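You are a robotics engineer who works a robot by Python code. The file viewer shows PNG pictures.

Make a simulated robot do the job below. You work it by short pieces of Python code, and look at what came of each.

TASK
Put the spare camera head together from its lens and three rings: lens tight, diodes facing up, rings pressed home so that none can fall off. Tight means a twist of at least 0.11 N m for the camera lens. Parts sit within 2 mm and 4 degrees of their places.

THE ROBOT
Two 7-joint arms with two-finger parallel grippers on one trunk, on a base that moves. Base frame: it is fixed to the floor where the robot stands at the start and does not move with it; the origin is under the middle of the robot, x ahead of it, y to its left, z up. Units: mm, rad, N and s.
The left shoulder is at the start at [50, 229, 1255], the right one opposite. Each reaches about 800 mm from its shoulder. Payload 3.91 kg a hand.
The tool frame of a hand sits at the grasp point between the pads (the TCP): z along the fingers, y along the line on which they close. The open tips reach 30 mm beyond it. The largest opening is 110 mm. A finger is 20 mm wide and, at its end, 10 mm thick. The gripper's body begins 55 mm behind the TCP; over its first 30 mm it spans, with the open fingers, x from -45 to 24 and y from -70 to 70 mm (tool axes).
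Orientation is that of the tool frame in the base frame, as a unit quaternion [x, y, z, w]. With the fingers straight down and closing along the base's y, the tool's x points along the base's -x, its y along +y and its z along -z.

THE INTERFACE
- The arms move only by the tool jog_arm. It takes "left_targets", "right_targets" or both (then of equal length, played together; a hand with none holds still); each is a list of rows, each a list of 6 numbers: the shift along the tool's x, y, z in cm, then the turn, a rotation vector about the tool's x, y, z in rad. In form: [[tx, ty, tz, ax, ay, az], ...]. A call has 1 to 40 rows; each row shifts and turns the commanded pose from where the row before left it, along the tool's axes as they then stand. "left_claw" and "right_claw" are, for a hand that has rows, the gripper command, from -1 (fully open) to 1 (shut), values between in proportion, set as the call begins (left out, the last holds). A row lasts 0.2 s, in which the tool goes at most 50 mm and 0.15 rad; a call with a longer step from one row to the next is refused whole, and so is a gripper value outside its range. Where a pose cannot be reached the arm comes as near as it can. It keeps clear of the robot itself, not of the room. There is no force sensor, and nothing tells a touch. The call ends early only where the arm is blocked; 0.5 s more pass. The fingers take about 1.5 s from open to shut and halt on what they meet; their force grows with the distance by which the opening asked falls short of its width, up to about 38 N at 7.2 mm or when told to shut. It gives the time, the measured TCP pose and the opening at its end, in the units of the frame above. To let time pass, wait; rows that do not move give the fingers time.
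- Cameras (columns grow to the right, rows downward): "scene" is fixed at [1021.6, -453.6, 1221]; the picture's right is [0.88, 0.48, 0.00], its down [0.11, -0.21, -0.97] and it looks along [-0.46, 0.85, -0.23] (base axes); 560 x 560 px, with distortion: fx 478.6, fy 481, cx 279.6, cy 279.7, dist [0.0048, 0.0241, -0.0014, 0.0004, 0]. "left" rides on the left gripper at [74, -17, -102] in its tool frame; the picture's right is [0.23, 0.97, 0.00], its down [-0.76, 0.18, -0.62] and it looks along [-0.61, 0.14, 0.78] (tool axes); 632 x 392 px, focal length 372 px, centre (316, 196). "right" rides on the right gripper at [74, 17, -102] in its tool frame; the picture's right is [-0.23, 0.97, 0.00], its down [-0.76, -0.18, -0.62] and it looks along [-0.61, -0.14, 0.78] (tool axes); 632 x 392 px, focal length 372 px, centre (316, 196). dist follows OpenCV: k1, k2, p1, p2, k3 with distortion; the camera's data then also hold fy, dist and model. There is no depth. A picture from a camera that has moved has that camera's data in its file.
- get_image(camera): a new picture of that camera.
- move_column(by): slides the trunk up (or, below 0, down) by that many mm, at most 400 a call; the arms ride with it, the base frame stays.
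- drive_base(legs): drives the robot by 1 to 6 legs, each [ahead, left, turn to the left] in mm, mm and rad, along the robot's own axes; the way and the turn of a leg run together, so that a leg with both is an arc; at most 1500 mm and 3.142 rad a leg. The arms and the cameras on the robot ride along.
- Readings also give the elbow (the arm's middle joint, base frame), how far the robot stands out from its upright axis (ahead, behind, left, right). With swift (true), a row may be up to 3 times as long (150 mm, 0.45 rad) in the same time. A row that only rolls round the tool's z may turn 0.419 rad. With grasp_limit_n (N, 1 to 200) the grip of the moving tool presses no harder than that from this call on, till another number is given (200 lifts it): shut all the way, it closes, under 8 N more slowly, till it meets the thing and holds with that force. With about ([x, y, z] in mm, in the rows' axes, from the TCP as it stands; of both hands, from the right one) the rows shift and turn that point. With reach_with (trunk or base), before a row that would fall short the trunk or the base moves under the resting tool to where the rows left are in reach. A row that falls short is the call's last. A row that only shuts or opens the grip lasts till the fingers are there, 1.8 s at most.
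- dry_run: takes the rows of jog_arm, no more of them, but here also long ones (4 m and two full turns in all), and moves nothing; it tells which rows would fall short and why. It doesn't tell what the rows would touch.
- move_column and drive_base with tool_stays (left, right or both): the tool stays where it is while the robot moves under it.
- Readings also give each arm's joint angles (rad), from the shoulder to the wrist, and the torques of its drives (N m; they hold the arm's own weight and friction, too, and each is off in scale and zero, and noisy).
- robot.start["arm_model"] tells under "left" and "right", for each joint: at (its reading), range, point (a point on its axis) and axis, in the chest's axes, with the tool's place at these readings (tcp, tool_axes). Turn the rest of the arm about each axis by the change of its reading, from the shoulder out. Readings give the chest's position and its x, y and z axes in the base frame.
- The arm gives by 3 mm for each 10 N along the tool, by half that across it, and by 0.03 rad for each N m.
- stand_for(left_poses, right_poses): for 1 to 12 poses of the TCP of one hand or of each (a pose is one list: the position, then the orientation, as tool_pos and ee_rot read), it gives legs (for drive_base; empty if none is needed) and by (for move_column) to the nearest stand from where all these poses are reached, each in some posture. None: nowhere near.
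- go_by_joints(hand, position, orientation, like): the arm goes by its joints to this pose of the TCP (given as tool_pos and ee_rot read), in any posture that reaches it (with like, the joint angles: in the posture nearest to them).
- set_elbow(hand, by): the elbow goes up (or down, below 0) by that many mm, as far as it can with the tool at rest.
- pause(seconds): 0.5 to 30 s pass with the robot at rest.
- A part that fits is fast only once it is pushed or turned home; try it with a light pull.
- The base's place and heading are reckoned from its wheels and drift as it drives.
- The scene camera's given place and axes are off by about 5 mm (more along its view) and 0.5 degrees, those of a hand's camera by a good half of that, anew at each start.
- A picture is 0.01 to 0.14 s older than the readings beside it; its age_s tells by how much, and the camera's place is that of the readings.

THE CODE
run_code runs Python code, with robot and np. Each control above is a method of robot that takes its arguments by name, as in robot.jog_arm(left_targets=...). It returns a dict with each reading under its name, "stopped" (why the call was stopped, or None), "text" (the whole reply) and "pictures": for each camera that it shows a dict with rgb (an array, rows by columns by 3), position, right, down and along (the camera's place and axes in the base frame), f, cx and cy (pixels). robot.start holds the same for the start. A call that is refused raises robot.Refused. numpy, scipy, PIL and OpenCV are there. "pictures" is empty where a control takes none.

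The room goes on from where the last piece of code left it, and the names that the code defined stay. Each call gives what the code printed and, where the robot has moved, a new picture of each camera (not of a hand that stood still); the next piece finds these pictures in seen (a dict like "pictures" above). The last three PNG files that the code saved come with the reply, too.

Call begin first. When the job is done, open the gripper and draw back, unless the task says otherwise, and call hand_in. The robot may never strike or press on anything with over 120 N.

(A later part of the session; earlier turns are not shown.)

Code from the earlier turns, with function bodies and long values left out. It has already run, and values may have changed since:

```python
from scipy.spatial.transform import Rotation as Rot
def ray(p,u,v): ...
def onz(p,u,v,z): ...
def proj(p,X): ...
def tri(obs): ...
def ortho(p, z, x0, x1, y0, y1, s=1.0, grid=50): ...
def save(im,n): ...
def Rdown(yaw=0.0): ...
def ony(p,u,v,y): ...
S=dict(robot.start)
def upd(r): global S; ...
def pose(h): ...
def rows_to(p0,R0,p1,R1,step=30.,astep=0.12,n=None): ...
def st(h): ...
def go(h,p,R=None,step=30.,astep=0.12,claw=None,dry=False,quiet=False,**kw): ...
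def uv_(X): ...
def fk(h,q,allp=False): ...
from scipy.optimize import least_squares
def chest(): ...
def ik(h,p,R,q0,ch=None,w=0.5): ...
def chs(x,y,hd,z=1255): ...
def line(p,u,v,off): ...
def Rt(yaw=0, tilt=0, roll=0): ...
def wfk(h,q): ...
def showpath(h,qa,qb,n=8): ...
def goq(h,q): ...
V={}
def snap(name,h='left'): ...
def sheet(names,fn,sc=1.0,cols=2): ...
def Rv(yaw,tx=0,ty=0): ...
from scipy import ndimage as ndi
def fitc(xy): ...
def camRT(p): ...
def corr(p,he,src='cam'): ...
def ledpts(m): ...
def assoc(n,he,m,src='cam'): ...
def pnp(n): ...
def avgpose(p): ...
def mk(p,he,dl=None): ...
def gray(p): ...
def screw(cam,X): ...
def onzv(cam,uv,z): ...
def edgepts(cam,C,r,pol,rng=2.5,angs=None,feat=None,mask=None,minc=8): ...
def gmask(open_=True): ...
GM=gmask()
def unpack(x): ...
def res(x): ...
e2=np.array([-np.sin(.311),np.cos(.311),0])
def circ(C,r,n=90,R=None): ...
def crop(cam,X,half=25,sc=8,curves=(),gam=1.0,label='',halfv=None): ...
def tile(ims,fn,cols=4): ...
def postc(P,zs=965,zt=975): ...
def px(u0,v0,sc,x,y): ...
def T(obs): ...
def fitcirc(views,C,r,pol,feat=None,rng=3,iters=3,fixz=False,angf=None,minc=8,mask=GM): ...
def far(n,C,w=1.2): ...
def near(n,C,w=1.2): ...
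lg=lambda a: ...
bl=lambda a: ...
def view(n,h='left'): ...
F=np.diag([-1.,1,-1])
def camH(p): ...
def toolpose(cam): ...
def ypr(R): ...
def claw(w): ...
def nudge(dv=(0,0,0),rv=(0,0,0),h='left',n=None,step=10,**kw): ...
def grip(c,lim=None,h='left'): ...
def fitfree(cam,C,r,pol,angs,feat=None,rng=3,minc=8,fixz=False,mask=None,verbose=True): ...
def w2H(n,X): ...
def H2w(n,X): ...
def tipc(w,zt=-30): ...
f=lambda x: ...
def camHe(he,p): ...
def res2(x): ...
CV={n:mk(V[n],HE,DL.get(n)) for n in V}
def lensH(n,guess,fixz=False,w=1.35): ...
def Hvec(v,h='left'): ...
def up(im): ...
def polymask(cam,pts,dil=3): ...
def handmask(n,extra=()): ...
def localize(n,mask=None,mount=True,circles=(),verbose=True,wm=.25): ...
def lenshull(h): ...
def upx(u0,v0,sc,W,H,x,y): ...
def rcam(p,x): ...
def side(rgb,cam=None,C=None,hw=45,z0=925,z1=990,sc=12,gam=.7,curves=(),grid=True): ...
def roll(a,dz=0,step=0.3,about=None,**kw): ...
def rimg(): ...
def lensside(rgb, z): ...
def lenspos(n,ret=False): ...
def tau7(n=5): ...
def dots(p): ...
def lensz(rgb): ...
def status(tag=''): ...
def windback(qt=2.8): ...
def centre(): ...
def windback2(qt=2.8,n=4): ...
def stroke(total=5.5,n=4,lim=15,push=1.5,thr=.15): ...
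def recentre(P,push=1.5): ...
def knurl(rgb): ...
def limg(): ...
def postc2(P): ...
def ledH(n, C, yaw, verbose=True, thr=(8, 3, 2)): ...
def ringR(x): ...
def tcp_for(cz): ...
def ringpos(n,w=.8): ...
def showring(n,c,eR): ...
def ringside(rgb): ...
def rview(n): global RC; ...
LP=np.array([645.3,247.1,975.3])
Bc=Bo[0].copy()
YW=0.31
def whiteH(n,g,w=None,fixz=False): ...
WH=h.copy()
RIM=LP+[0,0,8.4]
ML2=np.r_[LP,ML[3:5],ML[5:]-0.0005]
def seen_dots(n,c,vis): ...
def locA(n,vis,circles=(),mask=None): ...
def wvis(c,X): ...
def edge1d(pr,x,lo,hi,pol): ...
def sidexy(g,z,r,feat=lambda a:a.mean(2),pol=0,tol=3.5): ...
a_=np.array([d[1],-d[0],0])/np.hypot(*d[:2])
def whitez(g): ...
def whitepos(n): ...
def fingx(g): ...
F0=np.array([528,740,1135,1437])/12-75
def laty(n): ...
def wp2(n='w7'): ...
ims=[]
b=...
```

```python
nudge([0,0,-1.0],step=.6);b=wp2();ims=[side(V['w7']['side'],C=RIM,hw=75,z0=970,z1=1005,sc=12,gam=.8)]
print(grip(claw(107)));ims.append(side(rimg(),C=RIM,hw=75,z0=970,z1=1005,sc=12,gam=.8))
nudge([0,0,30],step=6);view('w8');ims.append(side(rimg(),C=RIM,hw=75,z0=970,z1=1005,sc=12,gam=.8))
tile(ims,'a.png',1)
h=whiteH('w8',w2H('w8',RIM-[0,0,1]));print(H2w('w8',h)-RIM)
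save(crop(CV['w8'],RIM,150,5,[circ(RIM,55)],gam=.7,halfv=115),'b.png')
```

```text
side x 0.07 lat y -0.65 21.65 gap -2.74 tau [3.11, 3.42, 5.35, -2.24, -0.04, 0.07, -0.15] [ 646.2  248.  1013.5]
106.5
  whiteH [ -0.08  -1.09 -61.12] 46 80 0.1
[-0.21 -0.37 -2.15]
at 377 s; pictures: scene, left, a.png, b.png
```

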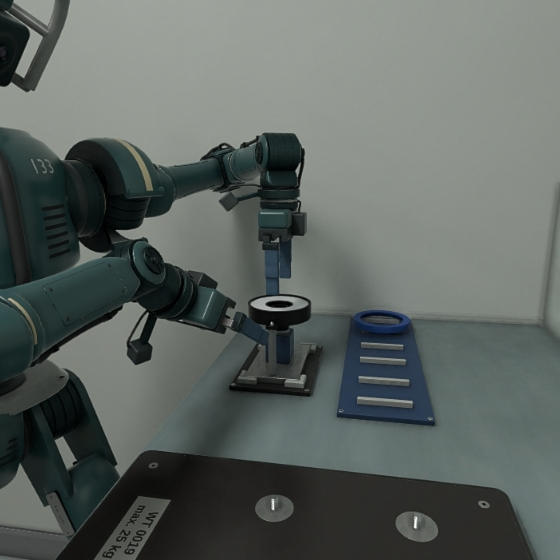

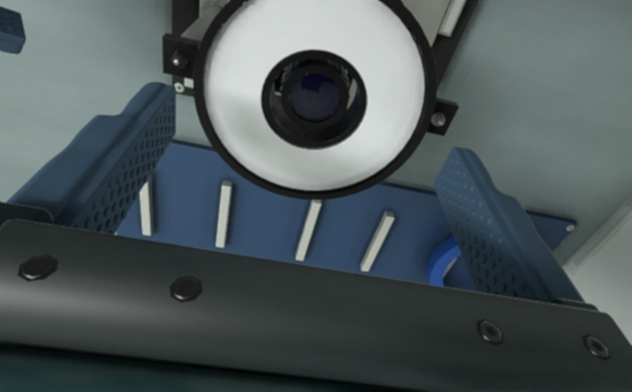

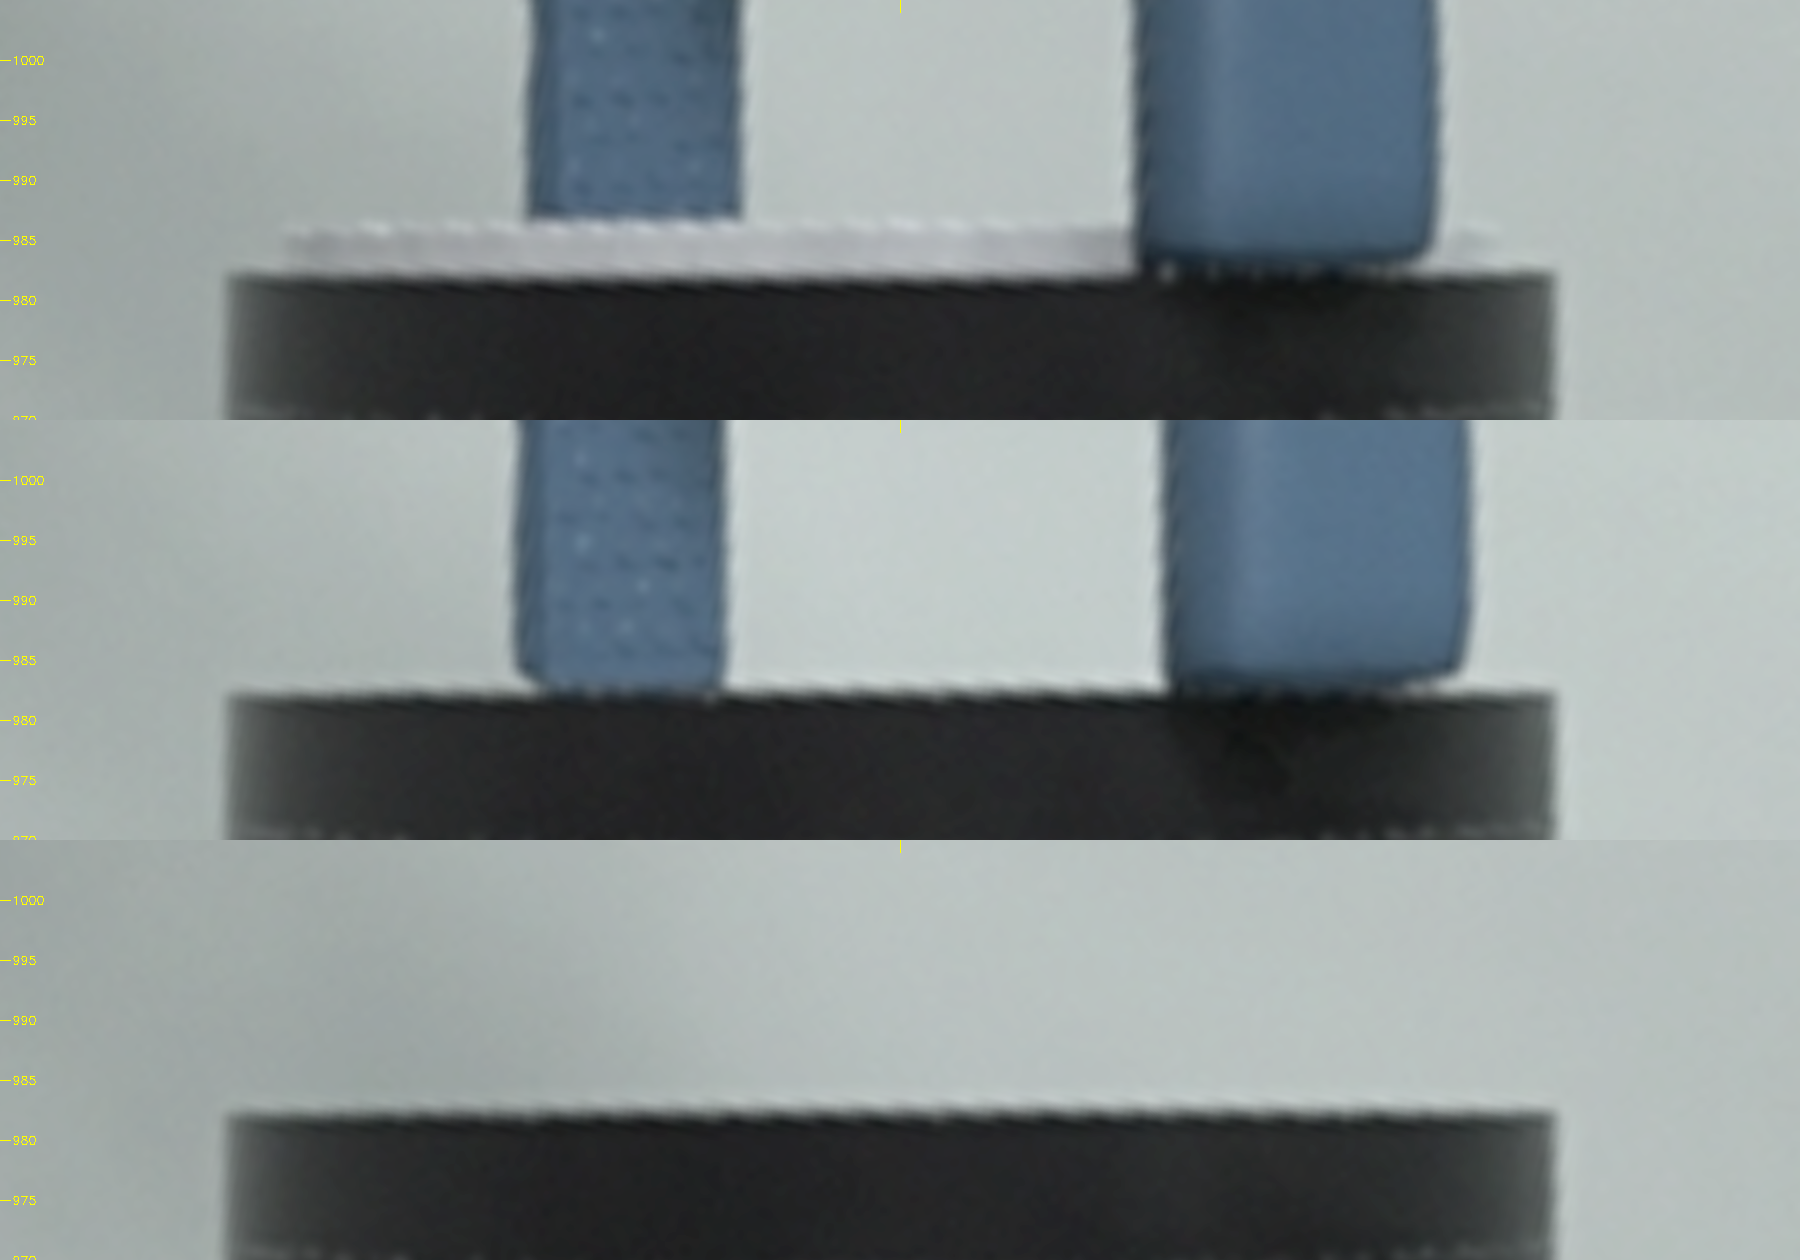

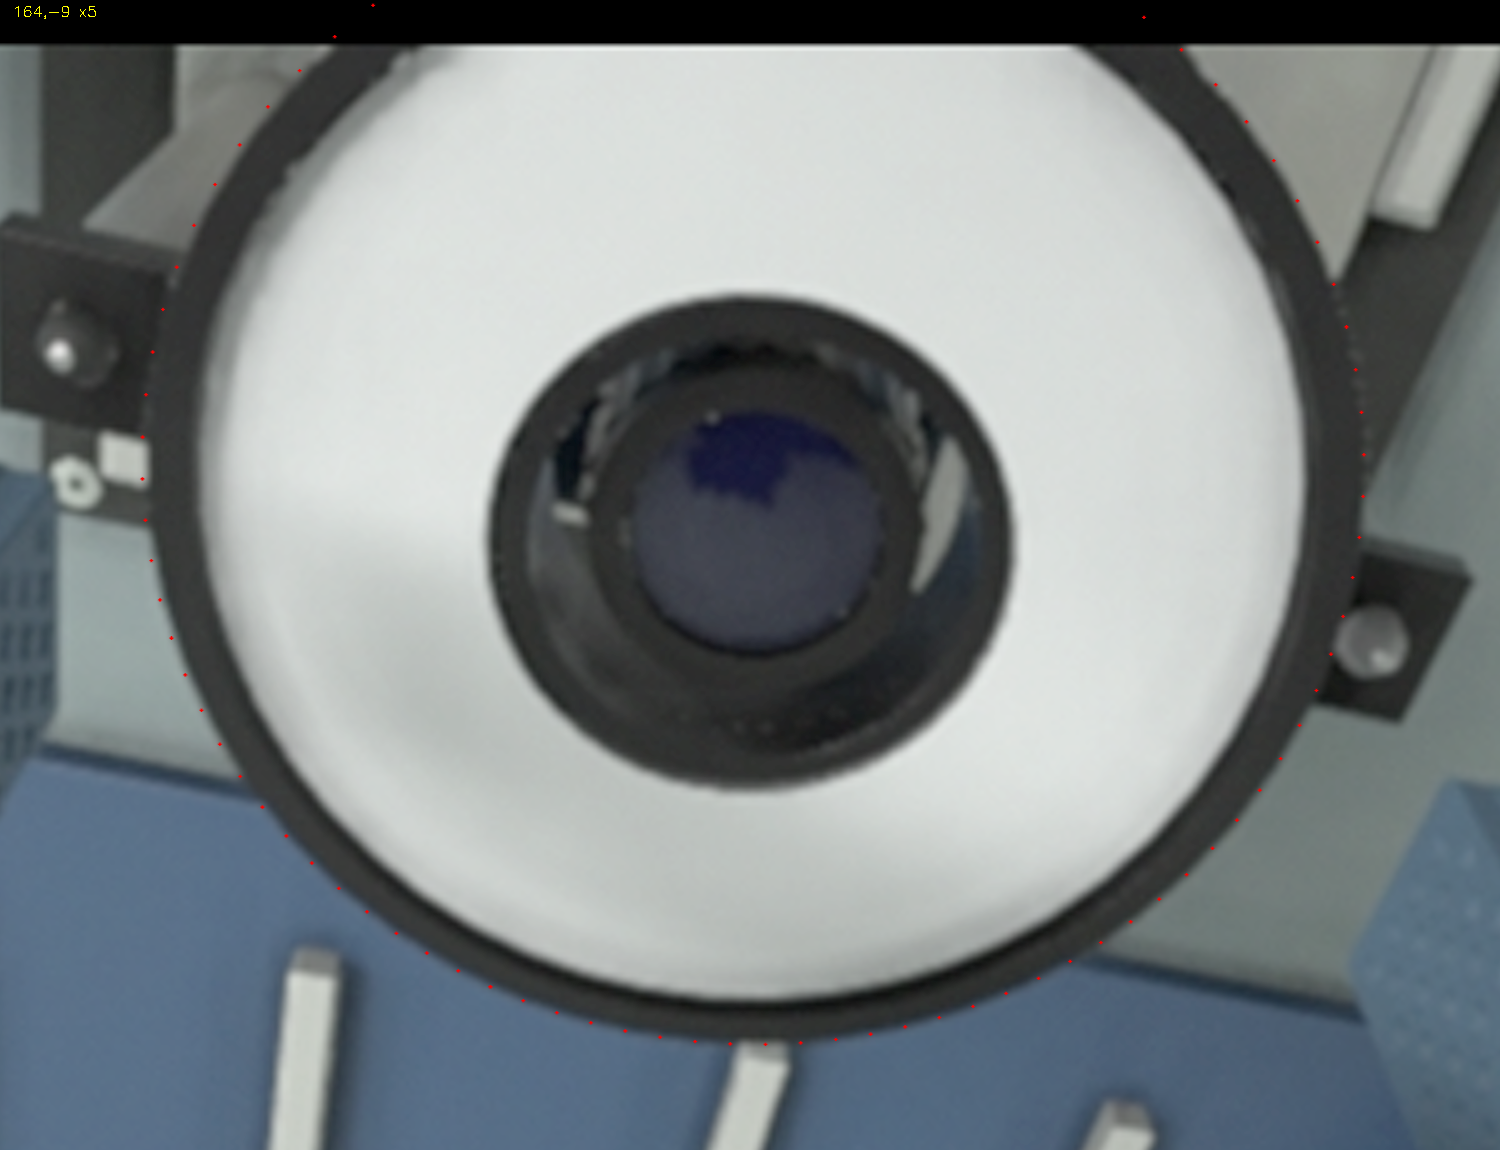

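```python
def wdepth(n):
    c=camH(V[n]);g=w2H(n,RIM);m=handmask(n)
    Cr=fitfree(c,g,55.0,1,-.23+np.linspace(-1.2,1.2,60),mask=m,minc=10,verbose=False,fixz=True,rng=2)
    Ch=fitfree(c,Cr,24.4,1,np.linspace(0,2*np.pi,60),mask=m,minc=20,verbose=False,fixz=True)
    o=c['position'];t=(Ch-Cr)[:2]@(Cr-o)[:2]/np.hypot(*(Cr-o)[:2])**2
    print('  rim',Cr,'white depth',round(-t*(o[2]-Cr[2]),2));return Cr
Cr=wdepth('w8')
def press(zcontact,over,steps,h_='left'):
    # go down to 2 mm over the contact, then push on in steps
    z=pose('left')[0][2];nudge([0,0,zcontact+2-z],step=5);upd(robot.pause(seconds=.5));zc=zcontact+2;t0=np.array(tau7(2));print('  start',pose('left')[0])
    for dz in steps:
        r=nudge([0,0,-dz],step=1.);zc-=dz;upd(robot.pause(seconds=.5));t=np.array(S['left_joint torques'])
        print('  cmd',round(zc,1),'at',pose('left')[0],'lag',round(pose('left')[0][2]-zc,1),'F',force(t-t0),'tip',round(whitez(rimg()),2))
        if r['stopped']:break
    return zc
def force(dt,h='left'):
    q=np.array(S[h+'_joint angles']);P,R,_=wfk(h,q);J=[]
    for i in range(7):
        dq=q.copy();dq[i]+=1e-4;J.append((wfk(h,dq)[0]-P)/1e-4/1000)
    return -np.linalg.lstsq(np.array(J),dt,rcond=None)[0].round(1)
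grip(claw(64));nudge(Hvec([Cr[0],Cr[1],0]))
zc=press(RIM[2]-2.7+29.3,0,[3,2.5,2.5,2])
nudge([0,0,1042-zc],step=4);view('w9');Cr=wdepth('w9')
```

```text
rim [  0.21  -0.49 -58.97] white depth 3.2
  start [ 646.8  248.5 1012.6]
  cmd 1009.3 at [ 647.1  246.8 1009.8] lag 0.5 F [ 1.5 -0.   4.4] tip 982.42
  cmd 1006.8 at [ 647.2  246.8 1009.8] lag 3.0 F [-0.5  0.4  7.6] tip 982.33
  cmd 1004.3 at [ 647.   246.8 1009.8] lag 5.5 F [ 2.5 -0.9 13.2] tip 982.25
  cmd 1002.3 at [ 647.1  246.8 1009.8] lag 7.5 F [ 0.   0.4 16.9] tip 981.92
  rim [ -0.18   1.16 -59.59] white depth 3.05
at 391 s; pictures: scene, left
```

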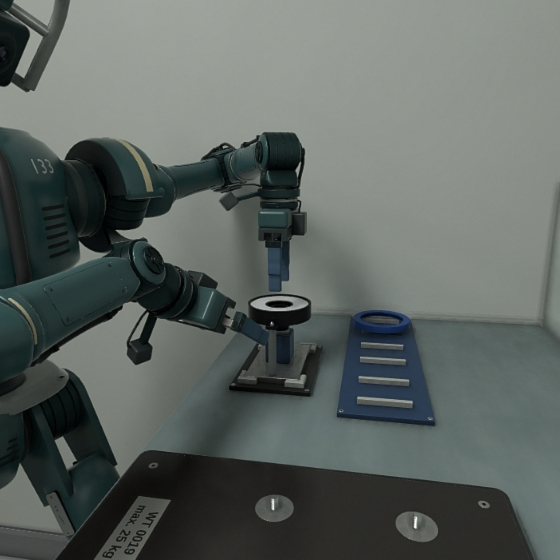

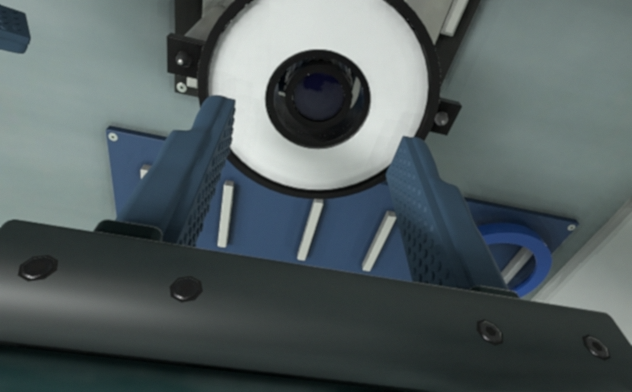

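```python
nudge(Hvec([Cr[0],Cr[1]*.7,0]))
zc=press(1009.8,0,[4,4,3,2.5])
nudge([0,0,1042-zc],step=4);view('w9');Cr=wdepth('w9');print(H2w('w9',Cr))
grip(-1)
go('left',[720,400,1045],Rdown(0.31),quiet=True)
bv2=[]
for i,(yaw,tx,ty,d_,off) in enumerate([(0.31,0,-.35,95,-12),(0.31,0,0,85,-12),(1.88,0,0,85,-12),(1.88,-.0,-.4,95,-12)]):
    R=Rv(yaw,tx,ty);r=go('left',Bc-R.apply([off,0,d_]),R,astep=.14);print('   elbow v',uv_(S['left_elbow']));n='b%d'%i;view(n);localize(n,GM,mount=False);bv2.append(n)
sheet(bv2,'a.png',1.5)
```

```text
start [ 646.9  248.6 1013.3]
  cmd 1007.8 at [ 645.7  248.2 1010.5] lag 2.7 F [-0.4  0.9  1.7] tip 982.5
  cmd 1003.8 at [ 645.5  248.6 1010.5] lag 6.7 F [ 0.1 -1.3 13.5] tip 982.25
  cmd 1000.8 at [ 645.5  248.6 1010.5] lag 9.7 F [-2.  -2.4 20.3] tip 981.58
  cmd 998.3 at [ 645.4  248.6 1010.5] lag 12.2 F [-1.1 -4.5 26. ] tip 981.42
  rim [  0.03  -0.12 -61.72] white depth 3.18
[645.41 247.91 983.7 ]
left t 407.9 [703.9 502.8 980.3] ypr [0.307, -0.355, 0.004] open 109.6 q [1.045, 1.988, -1.297, 1.742, 1.663, -0.984, 0.208] tau [2.28, 5.15, 6.8, -2.29, -0.08, 0.26, -0.17] elb [352.4, 423.4, 1226.4]
   elbow v [-92.32 -66.61]
  loc b0 [703.85 503.03 979.98] [0.3087, -0.3523, 0.0045] pts 1 edges [] dl [-0.64  0.6  -0.09] rms 0.74
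left t 409.4 [736.1 515.3 974.5] ypr [0.313, 0.0, -0.002] open 109.6 q [0.995, 1.642, -1.056, 1.321, 1.623, -1.524, 0.101] tau [5.41, 6.35, 6.54, -1.3, -0.15, 0.06, -0.12] elb [448.5, 431.5, 1178.4]
   elbow v [  1.67 -88.21]
  loc b1 [736.67 515.16 975.04] [0.31, -0.004, 0.0009] pts 1 edges [] dl [0.03 0.24 0.15] rms 0.25
left t 412.6 [753.7 507.2 973.9] ypr [1.882, 0.001, 0.004] open 109.6 q [0.969, 1.578, -0.981, 1.283, 1.58, -1.566, 1.691] tau [6.06, 6.36, 6.8, -1.66, -0.16, -0.05, -0.12] elb [464.9, 431.1, 1169.5]
   elbow v [ 17.17 -93.6 ]
  loc b2 [755.02 507.48 975.38] [1.8793, 0.0014, 0.0054] pts 2 edges [] dl [0.33 0.22 0.17] rms 0.33
left t 414.2 [763.2 469.8 974.9] ypr [1.88, -0.406, -0.003] open 109.6 q [0.969, 1.492, -0.977, 1.562, 1.161, -1.74, 2.011] tau [6.58, 6.26, 6.49, -0.75, -0.35, 0.01, -0.13] elb [486.8, 426.0, 1156.5]
   elbow v [  36.47 -105.14]
  loc b3 [763.54 470.4  975.51] [1.8809, -0.4038, -0.0025] pts 0 edges [] dl [0. 0. 0.] rms 0.0
at 415 s; pictures: scene, left, a.png
```

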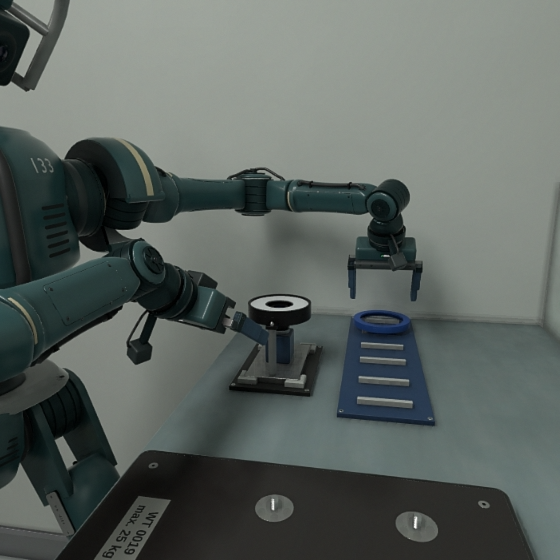

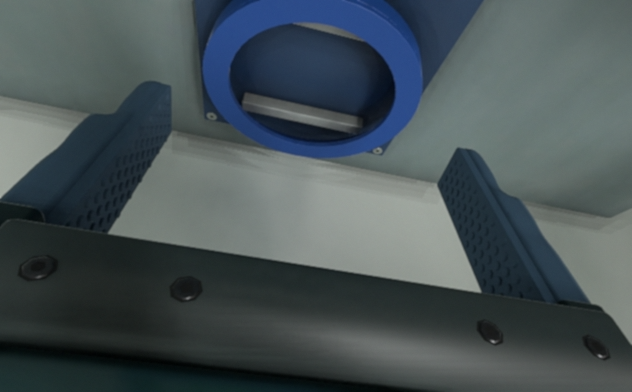

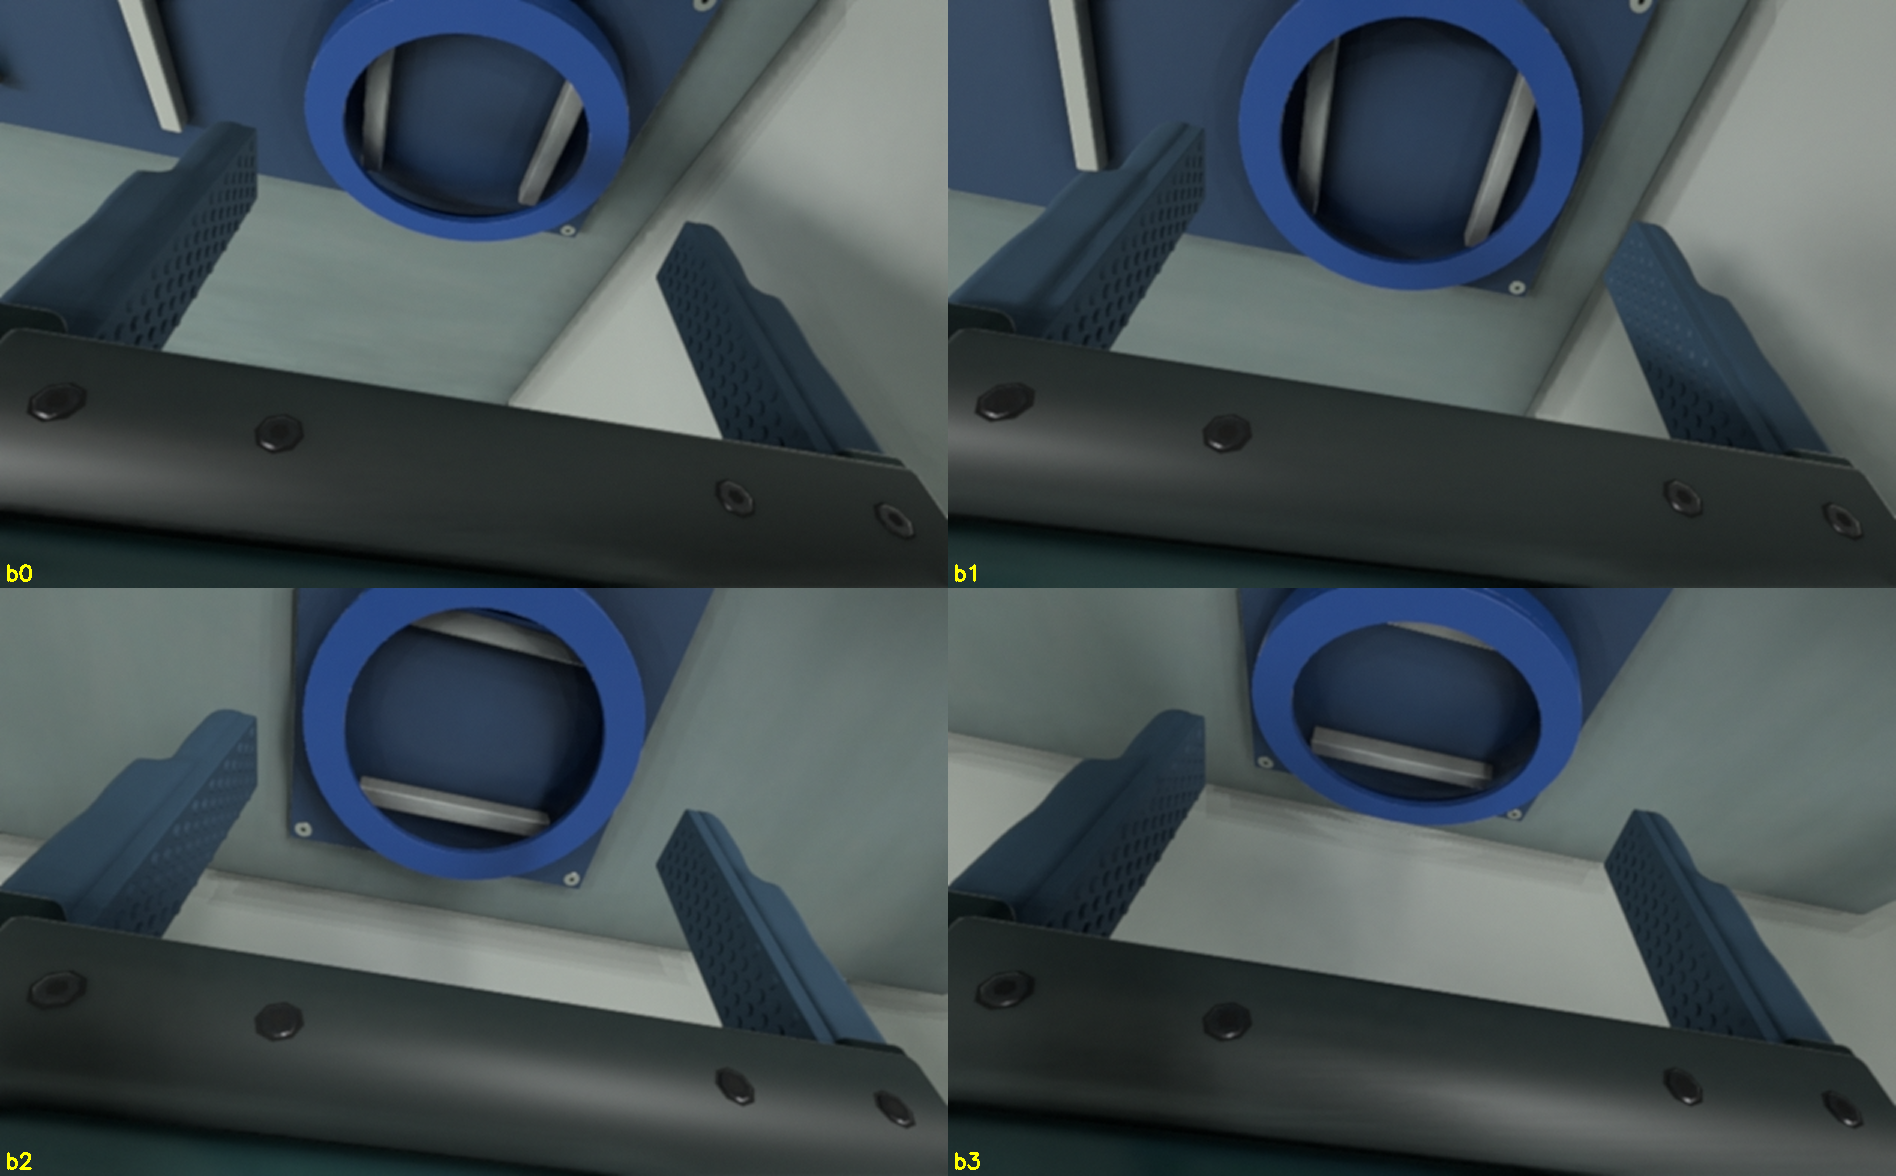

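```python
bl2=lambda a:a[...,2]-a[...,0]*.8
Bi=fitcirc(bv2,Bc,45.9,1,feat=bl2,minc=5,angf=lambda n,C:near(n,C,1.6),rng=2);Bo=fitcirc(bv2,Bi[0],59.5,-1,feat=bl2,minc=5,angf=lambda n,C:far(n,C,1.5),rng=2)
Bc=(Bi[0]+Bo[0])/2
cvs=[circ(Bc,Bi[1]),circ(Bc-[0,0,3],Bi[1]),circ(Bc,Bo[1]),circ([Bc[0],Bc[1],877.8],55.5),circ([Bc[0],Bc[1],877.8],Bo[1])]
tile([crop(CV[n],Bc+[0,0,-4],125,7,cvs,gam=.55,halfv=70) for n in('b0','b3')],'a.png',1)
save(side(V['r2']['rgb'],CV['r2'],C=Bc,hw=75,z0=860,z1=910,sc=10),'b.png')
```

```text
[748.8  517.39 890.54] 45.77 n 160 mad 0.11
[748.83 517.59 890.83] 59.83 n 160 mad 0.11
at 415 s; pictures: a.png, b.png
```

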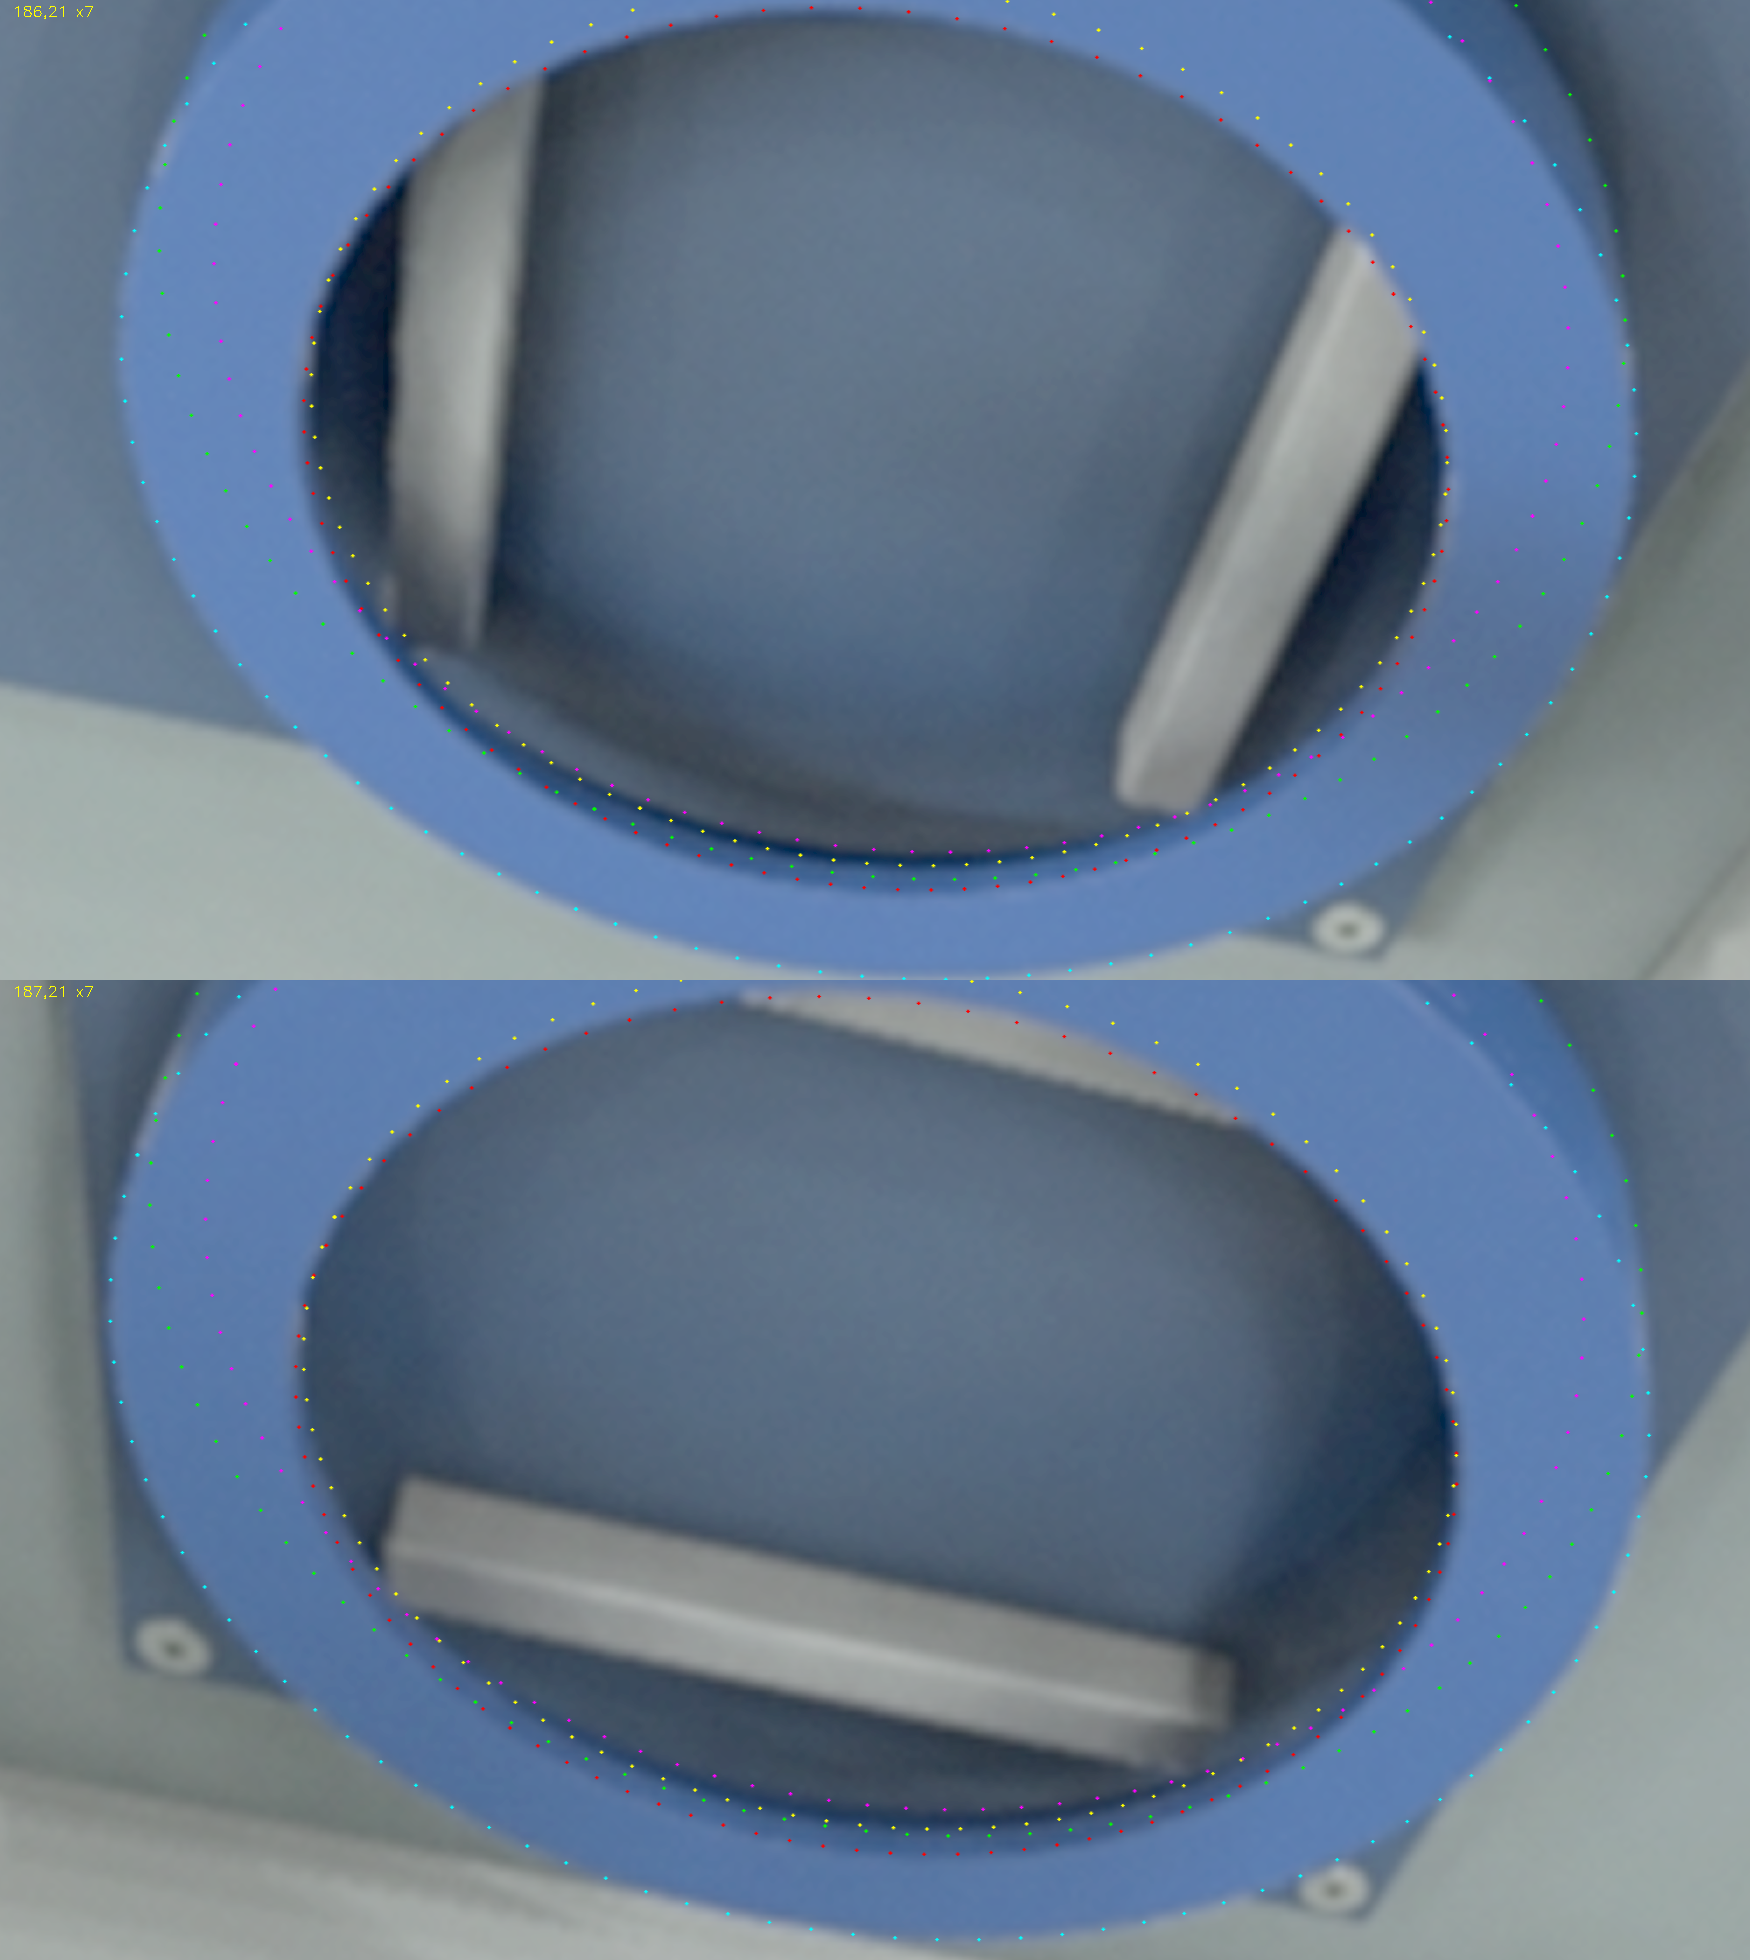

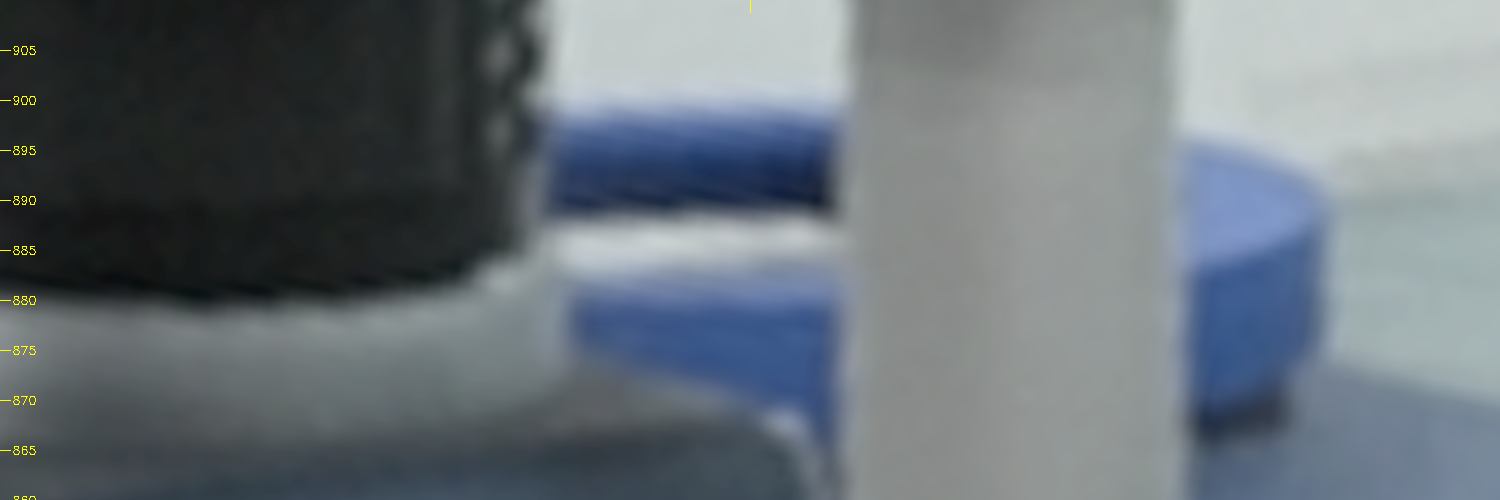

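```python
def blueH(n,g,tilt=True,verbose=True,rng0=3):
    c=camH(V[n]);m=handmask(n);x=np.r_[g[:3],g[3:5] if len(g)>3 else [0,0]].astype(float)
    def loc(x):
        Rr=Rot.from_rotvec([x[3],x[4],0]).inv();return dict(position=Rr.apply(c['position']-x[:3]),right=Rr.apply(c['right']),down=Rr.apply(c['down']),along=Rr.apply(c['along']),f=c['f'],cx=c['cx'],cy=c['cy'],rgb=c['rgb'])
    for it in range(3):
        cl=loc(x);a0=np.arctan2(-cl['position'][1],-cl['position'][0]);rg=rng0 if it==0 else 1.2
        Eo=edgepts(cl,[0,0,0],59.8,-1,rg,angs=a0+np.linspace(-1.0,1.0,60),feat=bl2,mask=m,minc=5)
        Ei=edgepts(cl,[0,0,0],45.8,1,rg,angs=a0+np.pi+np.linspace(-1.9,1.9,90),feat=bl2,mask=m,minc=5)
        Eo2=edgepts(cl,[0,0,0],59.8,-1,min(rg,1.0),angs=a0+np.pi+np.linspace(-1.2,1.2,40),feat=lambda a:a.mean(2),mask=m,minc=3) if it else np.zeros((0,2))
        Eo=np.r_[Eo,Eo2]
        def f(x):
            cl=loc(x);return np.r_[np.linalg.norm(onzv(cl,Eo,0)[:,:2],axis=1)-59.8,np.linalg.norm(onzv(cl,Ei,0)[:,:2],axis=1)-45.8,x[3:]*(10 if tilt else 1e4)]
        s=least_squares(f,x,loss='cauchy',f_scale=.2,x_scale=[1,1,1,.02,.02]) if tilt else least_squares(lambda y:f(np.r_[y,0,0]),x[:3],loss='cauchy',f_scale=.2)
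        x=s.x if tilt else np.r_[s.x,0,0]
    if verbose:print('  blueH',x[:3],x[3:].round(4).tolist(),len(Eo),len(Ei),np.median(abs(s.fun)).round(2))
    return x
tg=Bc-e2*52.3
go('left',tg+[0,0,60],Rdown(YW),claw=claw(34),astep=.14);view('b4');p,R=localize('b4',handmask('b4'),mount=False);h=blueH('b4',w2H('b4',Bc),False);print(w2H('b4',Bc))
nudge(Hvec([h[0],h[1]-52.3,0])+[0,0,h[2]+35],rv=(Rdown(YW)*R.inv()).as_rotvec(),step=5);view('b4');p,R=localize('b4',handmask('b4'),mount=False);h=blueH('b4',w2H('b4',Bc),False);print(w2H('b4',Bc))
hz=(h[2]+w2H('b4',Bc)[2])/2
nudge(Hvec([.5*h[0],.5*(h[1]-52.3),0])+[0,0,hz+24.5],step=3);view('b4');p,R=localize('b4',handmask('b4'),mount=False);h=blueH('b4',w2H('b4',Bc),False);print(w2H('b4',Bc));blueH('b4',h)
```

```text
left t 417.7 [764.9 469.3 951.8] ypr [0.307, -0.001, -0.004] open 52.3 q [0.89, 1.566, -0.967, 1.401, 1.583, -1.492, 0.246] tau [6.01, 7.75, 6.91, -1.82, 0.0, 0.12, -0.2] elb [468.6, 430.1, 1165.9]
  loc b4 [764.48 469.09 952.29] [0.3071, -0.0024, -0.0068] pts 1 edges [] dl [ 0.38 -0.02  0.13] rms 0.34
  blueH [ -1.21  50.94 -60.28] [0.0, 0.0] 58 90 0.1
[ -0.46  51.29 -61.25]
  loc b4 [765.35 467.77 927.43] [0.3157, 0.0018, 0.0015] pts 1 edges [] dl [ 0.15 -0.22 -0.14] rms 0.25
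  blueH [ -0.18  52.74 -36.81] [0.0, 0.0] 64 85 0.1
[ -0.22  52.34 -36.82]
  loc b4 [765.36 467.94 914.88] [0.3146, 0.0017, 0.001] pts 1 edges [] dl [ 0.34 -0.19 -0.04] rms 0.32
  blueH [ -1.22  51.93 -23.63] [0.0, 0.0] 71 86 0.11
[ -0.36  52.21 -24.24]
  blueH [ -1.23  51.92 -23.6 ] [-0.0005, -0.0004] 71 86 0.1
at 422 s; pictures: scene, left
```

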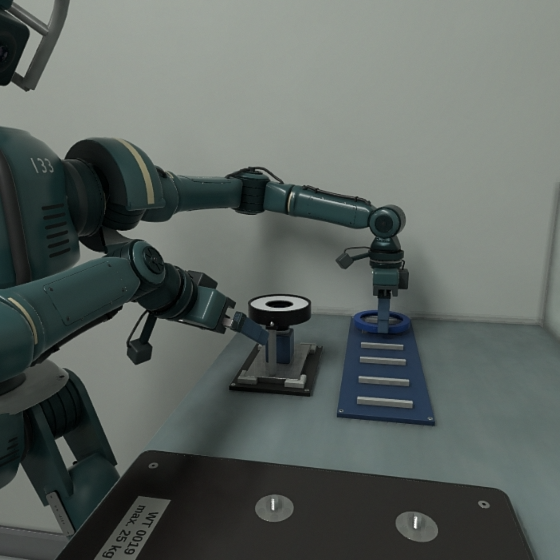

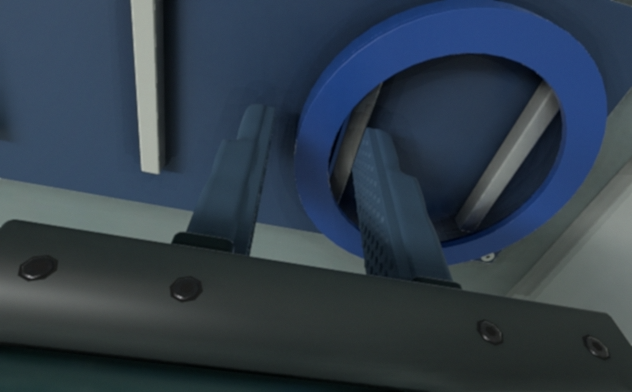

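```python
nudge([0,0,.6]);print('opening',grip(1,24));view('b5');x=blueH('b5',h)
nudge([0,0,8],step=3);upd(robot.pause(seconds=1));view('b6');x=blueH('b6',x)
upd(robot.pause(seconds=3));view('b6');x=blueH('b6',x);st('left')
```

```text
opening 13.7
  blueH [  0.02  52.5  -24.69] [-0.0016, -0.0024] 70 57 0.1
  blueH [  0.04  52.59 -24.88] [0.0011, -0.002] 70 57 0.09
  blueH [ -0.    52.48 -24.68] [-0.0012, -0.0026] 70 57 0.09
left t 431.1 [765.1 468.6 922.9] ypr [0.317, 0.0, 0.0] open 13.7 q [0.841, 1.548, -0.997, 1.389, 1.583, -1.417, 0.257] tau [6.44, 7.93, 6.77, -1.38, -0.11, 0.01, -0.13] elb [470.0, 430.6, 1158.2]
at 431 s; pictures: scene, left
```

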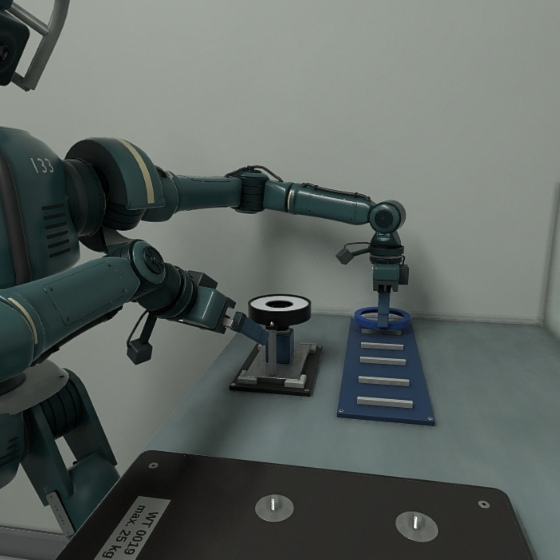

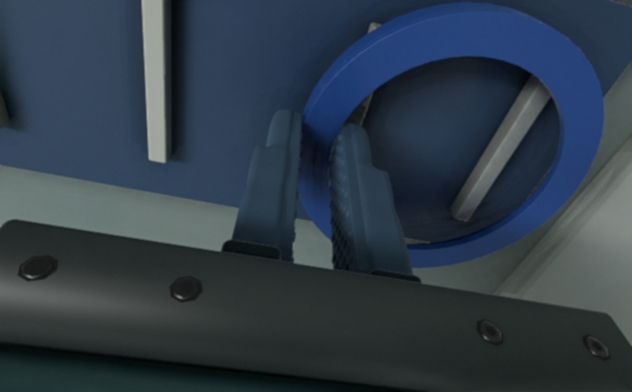

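```python
BH=x[:3].copy()
for n in('w8','w9'):
    c=camH(V[n]);g_=w2H(n,RIM);m=handmask(n)|gmask()
    Cr=fitfree(c,g_,55.0,1,-.23+np.linspace(-1.3,1.3,60),mask=m,minc=10,verbose=False,fixz=True,rng=2)
    Ch=fitfree(c,Cr-[0,0,3.15],24.4,1,np.linspace(0,2*np.pi,60),mask=m,minc=20,verbose=False,fixz=True);print(n,Ch-Cr)
WOFF=Ch-Cr;WOFF[0]=0
p0=pose('left')[0];go('left',[p0[0],p0[1],1050],Rdown(YW),step=15,quiet=True)
tg=RIM-Rdown(YW).apply(F@(BH-[0,0,13]))
go('left',tg+[0,0,28],Rdown(YW),step=15,quiet=True);go('left',tg+[0,0,15],Rdown(YW),step=5)
view('b7');x=blueH('b7',BH);g=rimg()
save(side(g,C=RIM,hw=75,z0=950,z1=1025,sc=12,gam=.7),'a.png')
```

```text
w8 [-0.   -0.63 -3.15]
w9 [-0.01 -0.27 -3.15]
left t 438.7 [ 662.7  197.2 1036.2] ypr [0.307, 0.001, 0.004] open 13.7 q [0.988, 1.503, -0.723, 2.375, 1.738, -1.784, 1.286] tau [5.16, 3.69, 5.59, -1.49, -0.1, 0.11, -0.19] elb [485.2, 428.5, 1160.4]
  blueH [  0.05  52.41 -24.79] [0.0007, -0.0089] 47 57 0.11
at 439 s; pictures: scene, left, a.png
```

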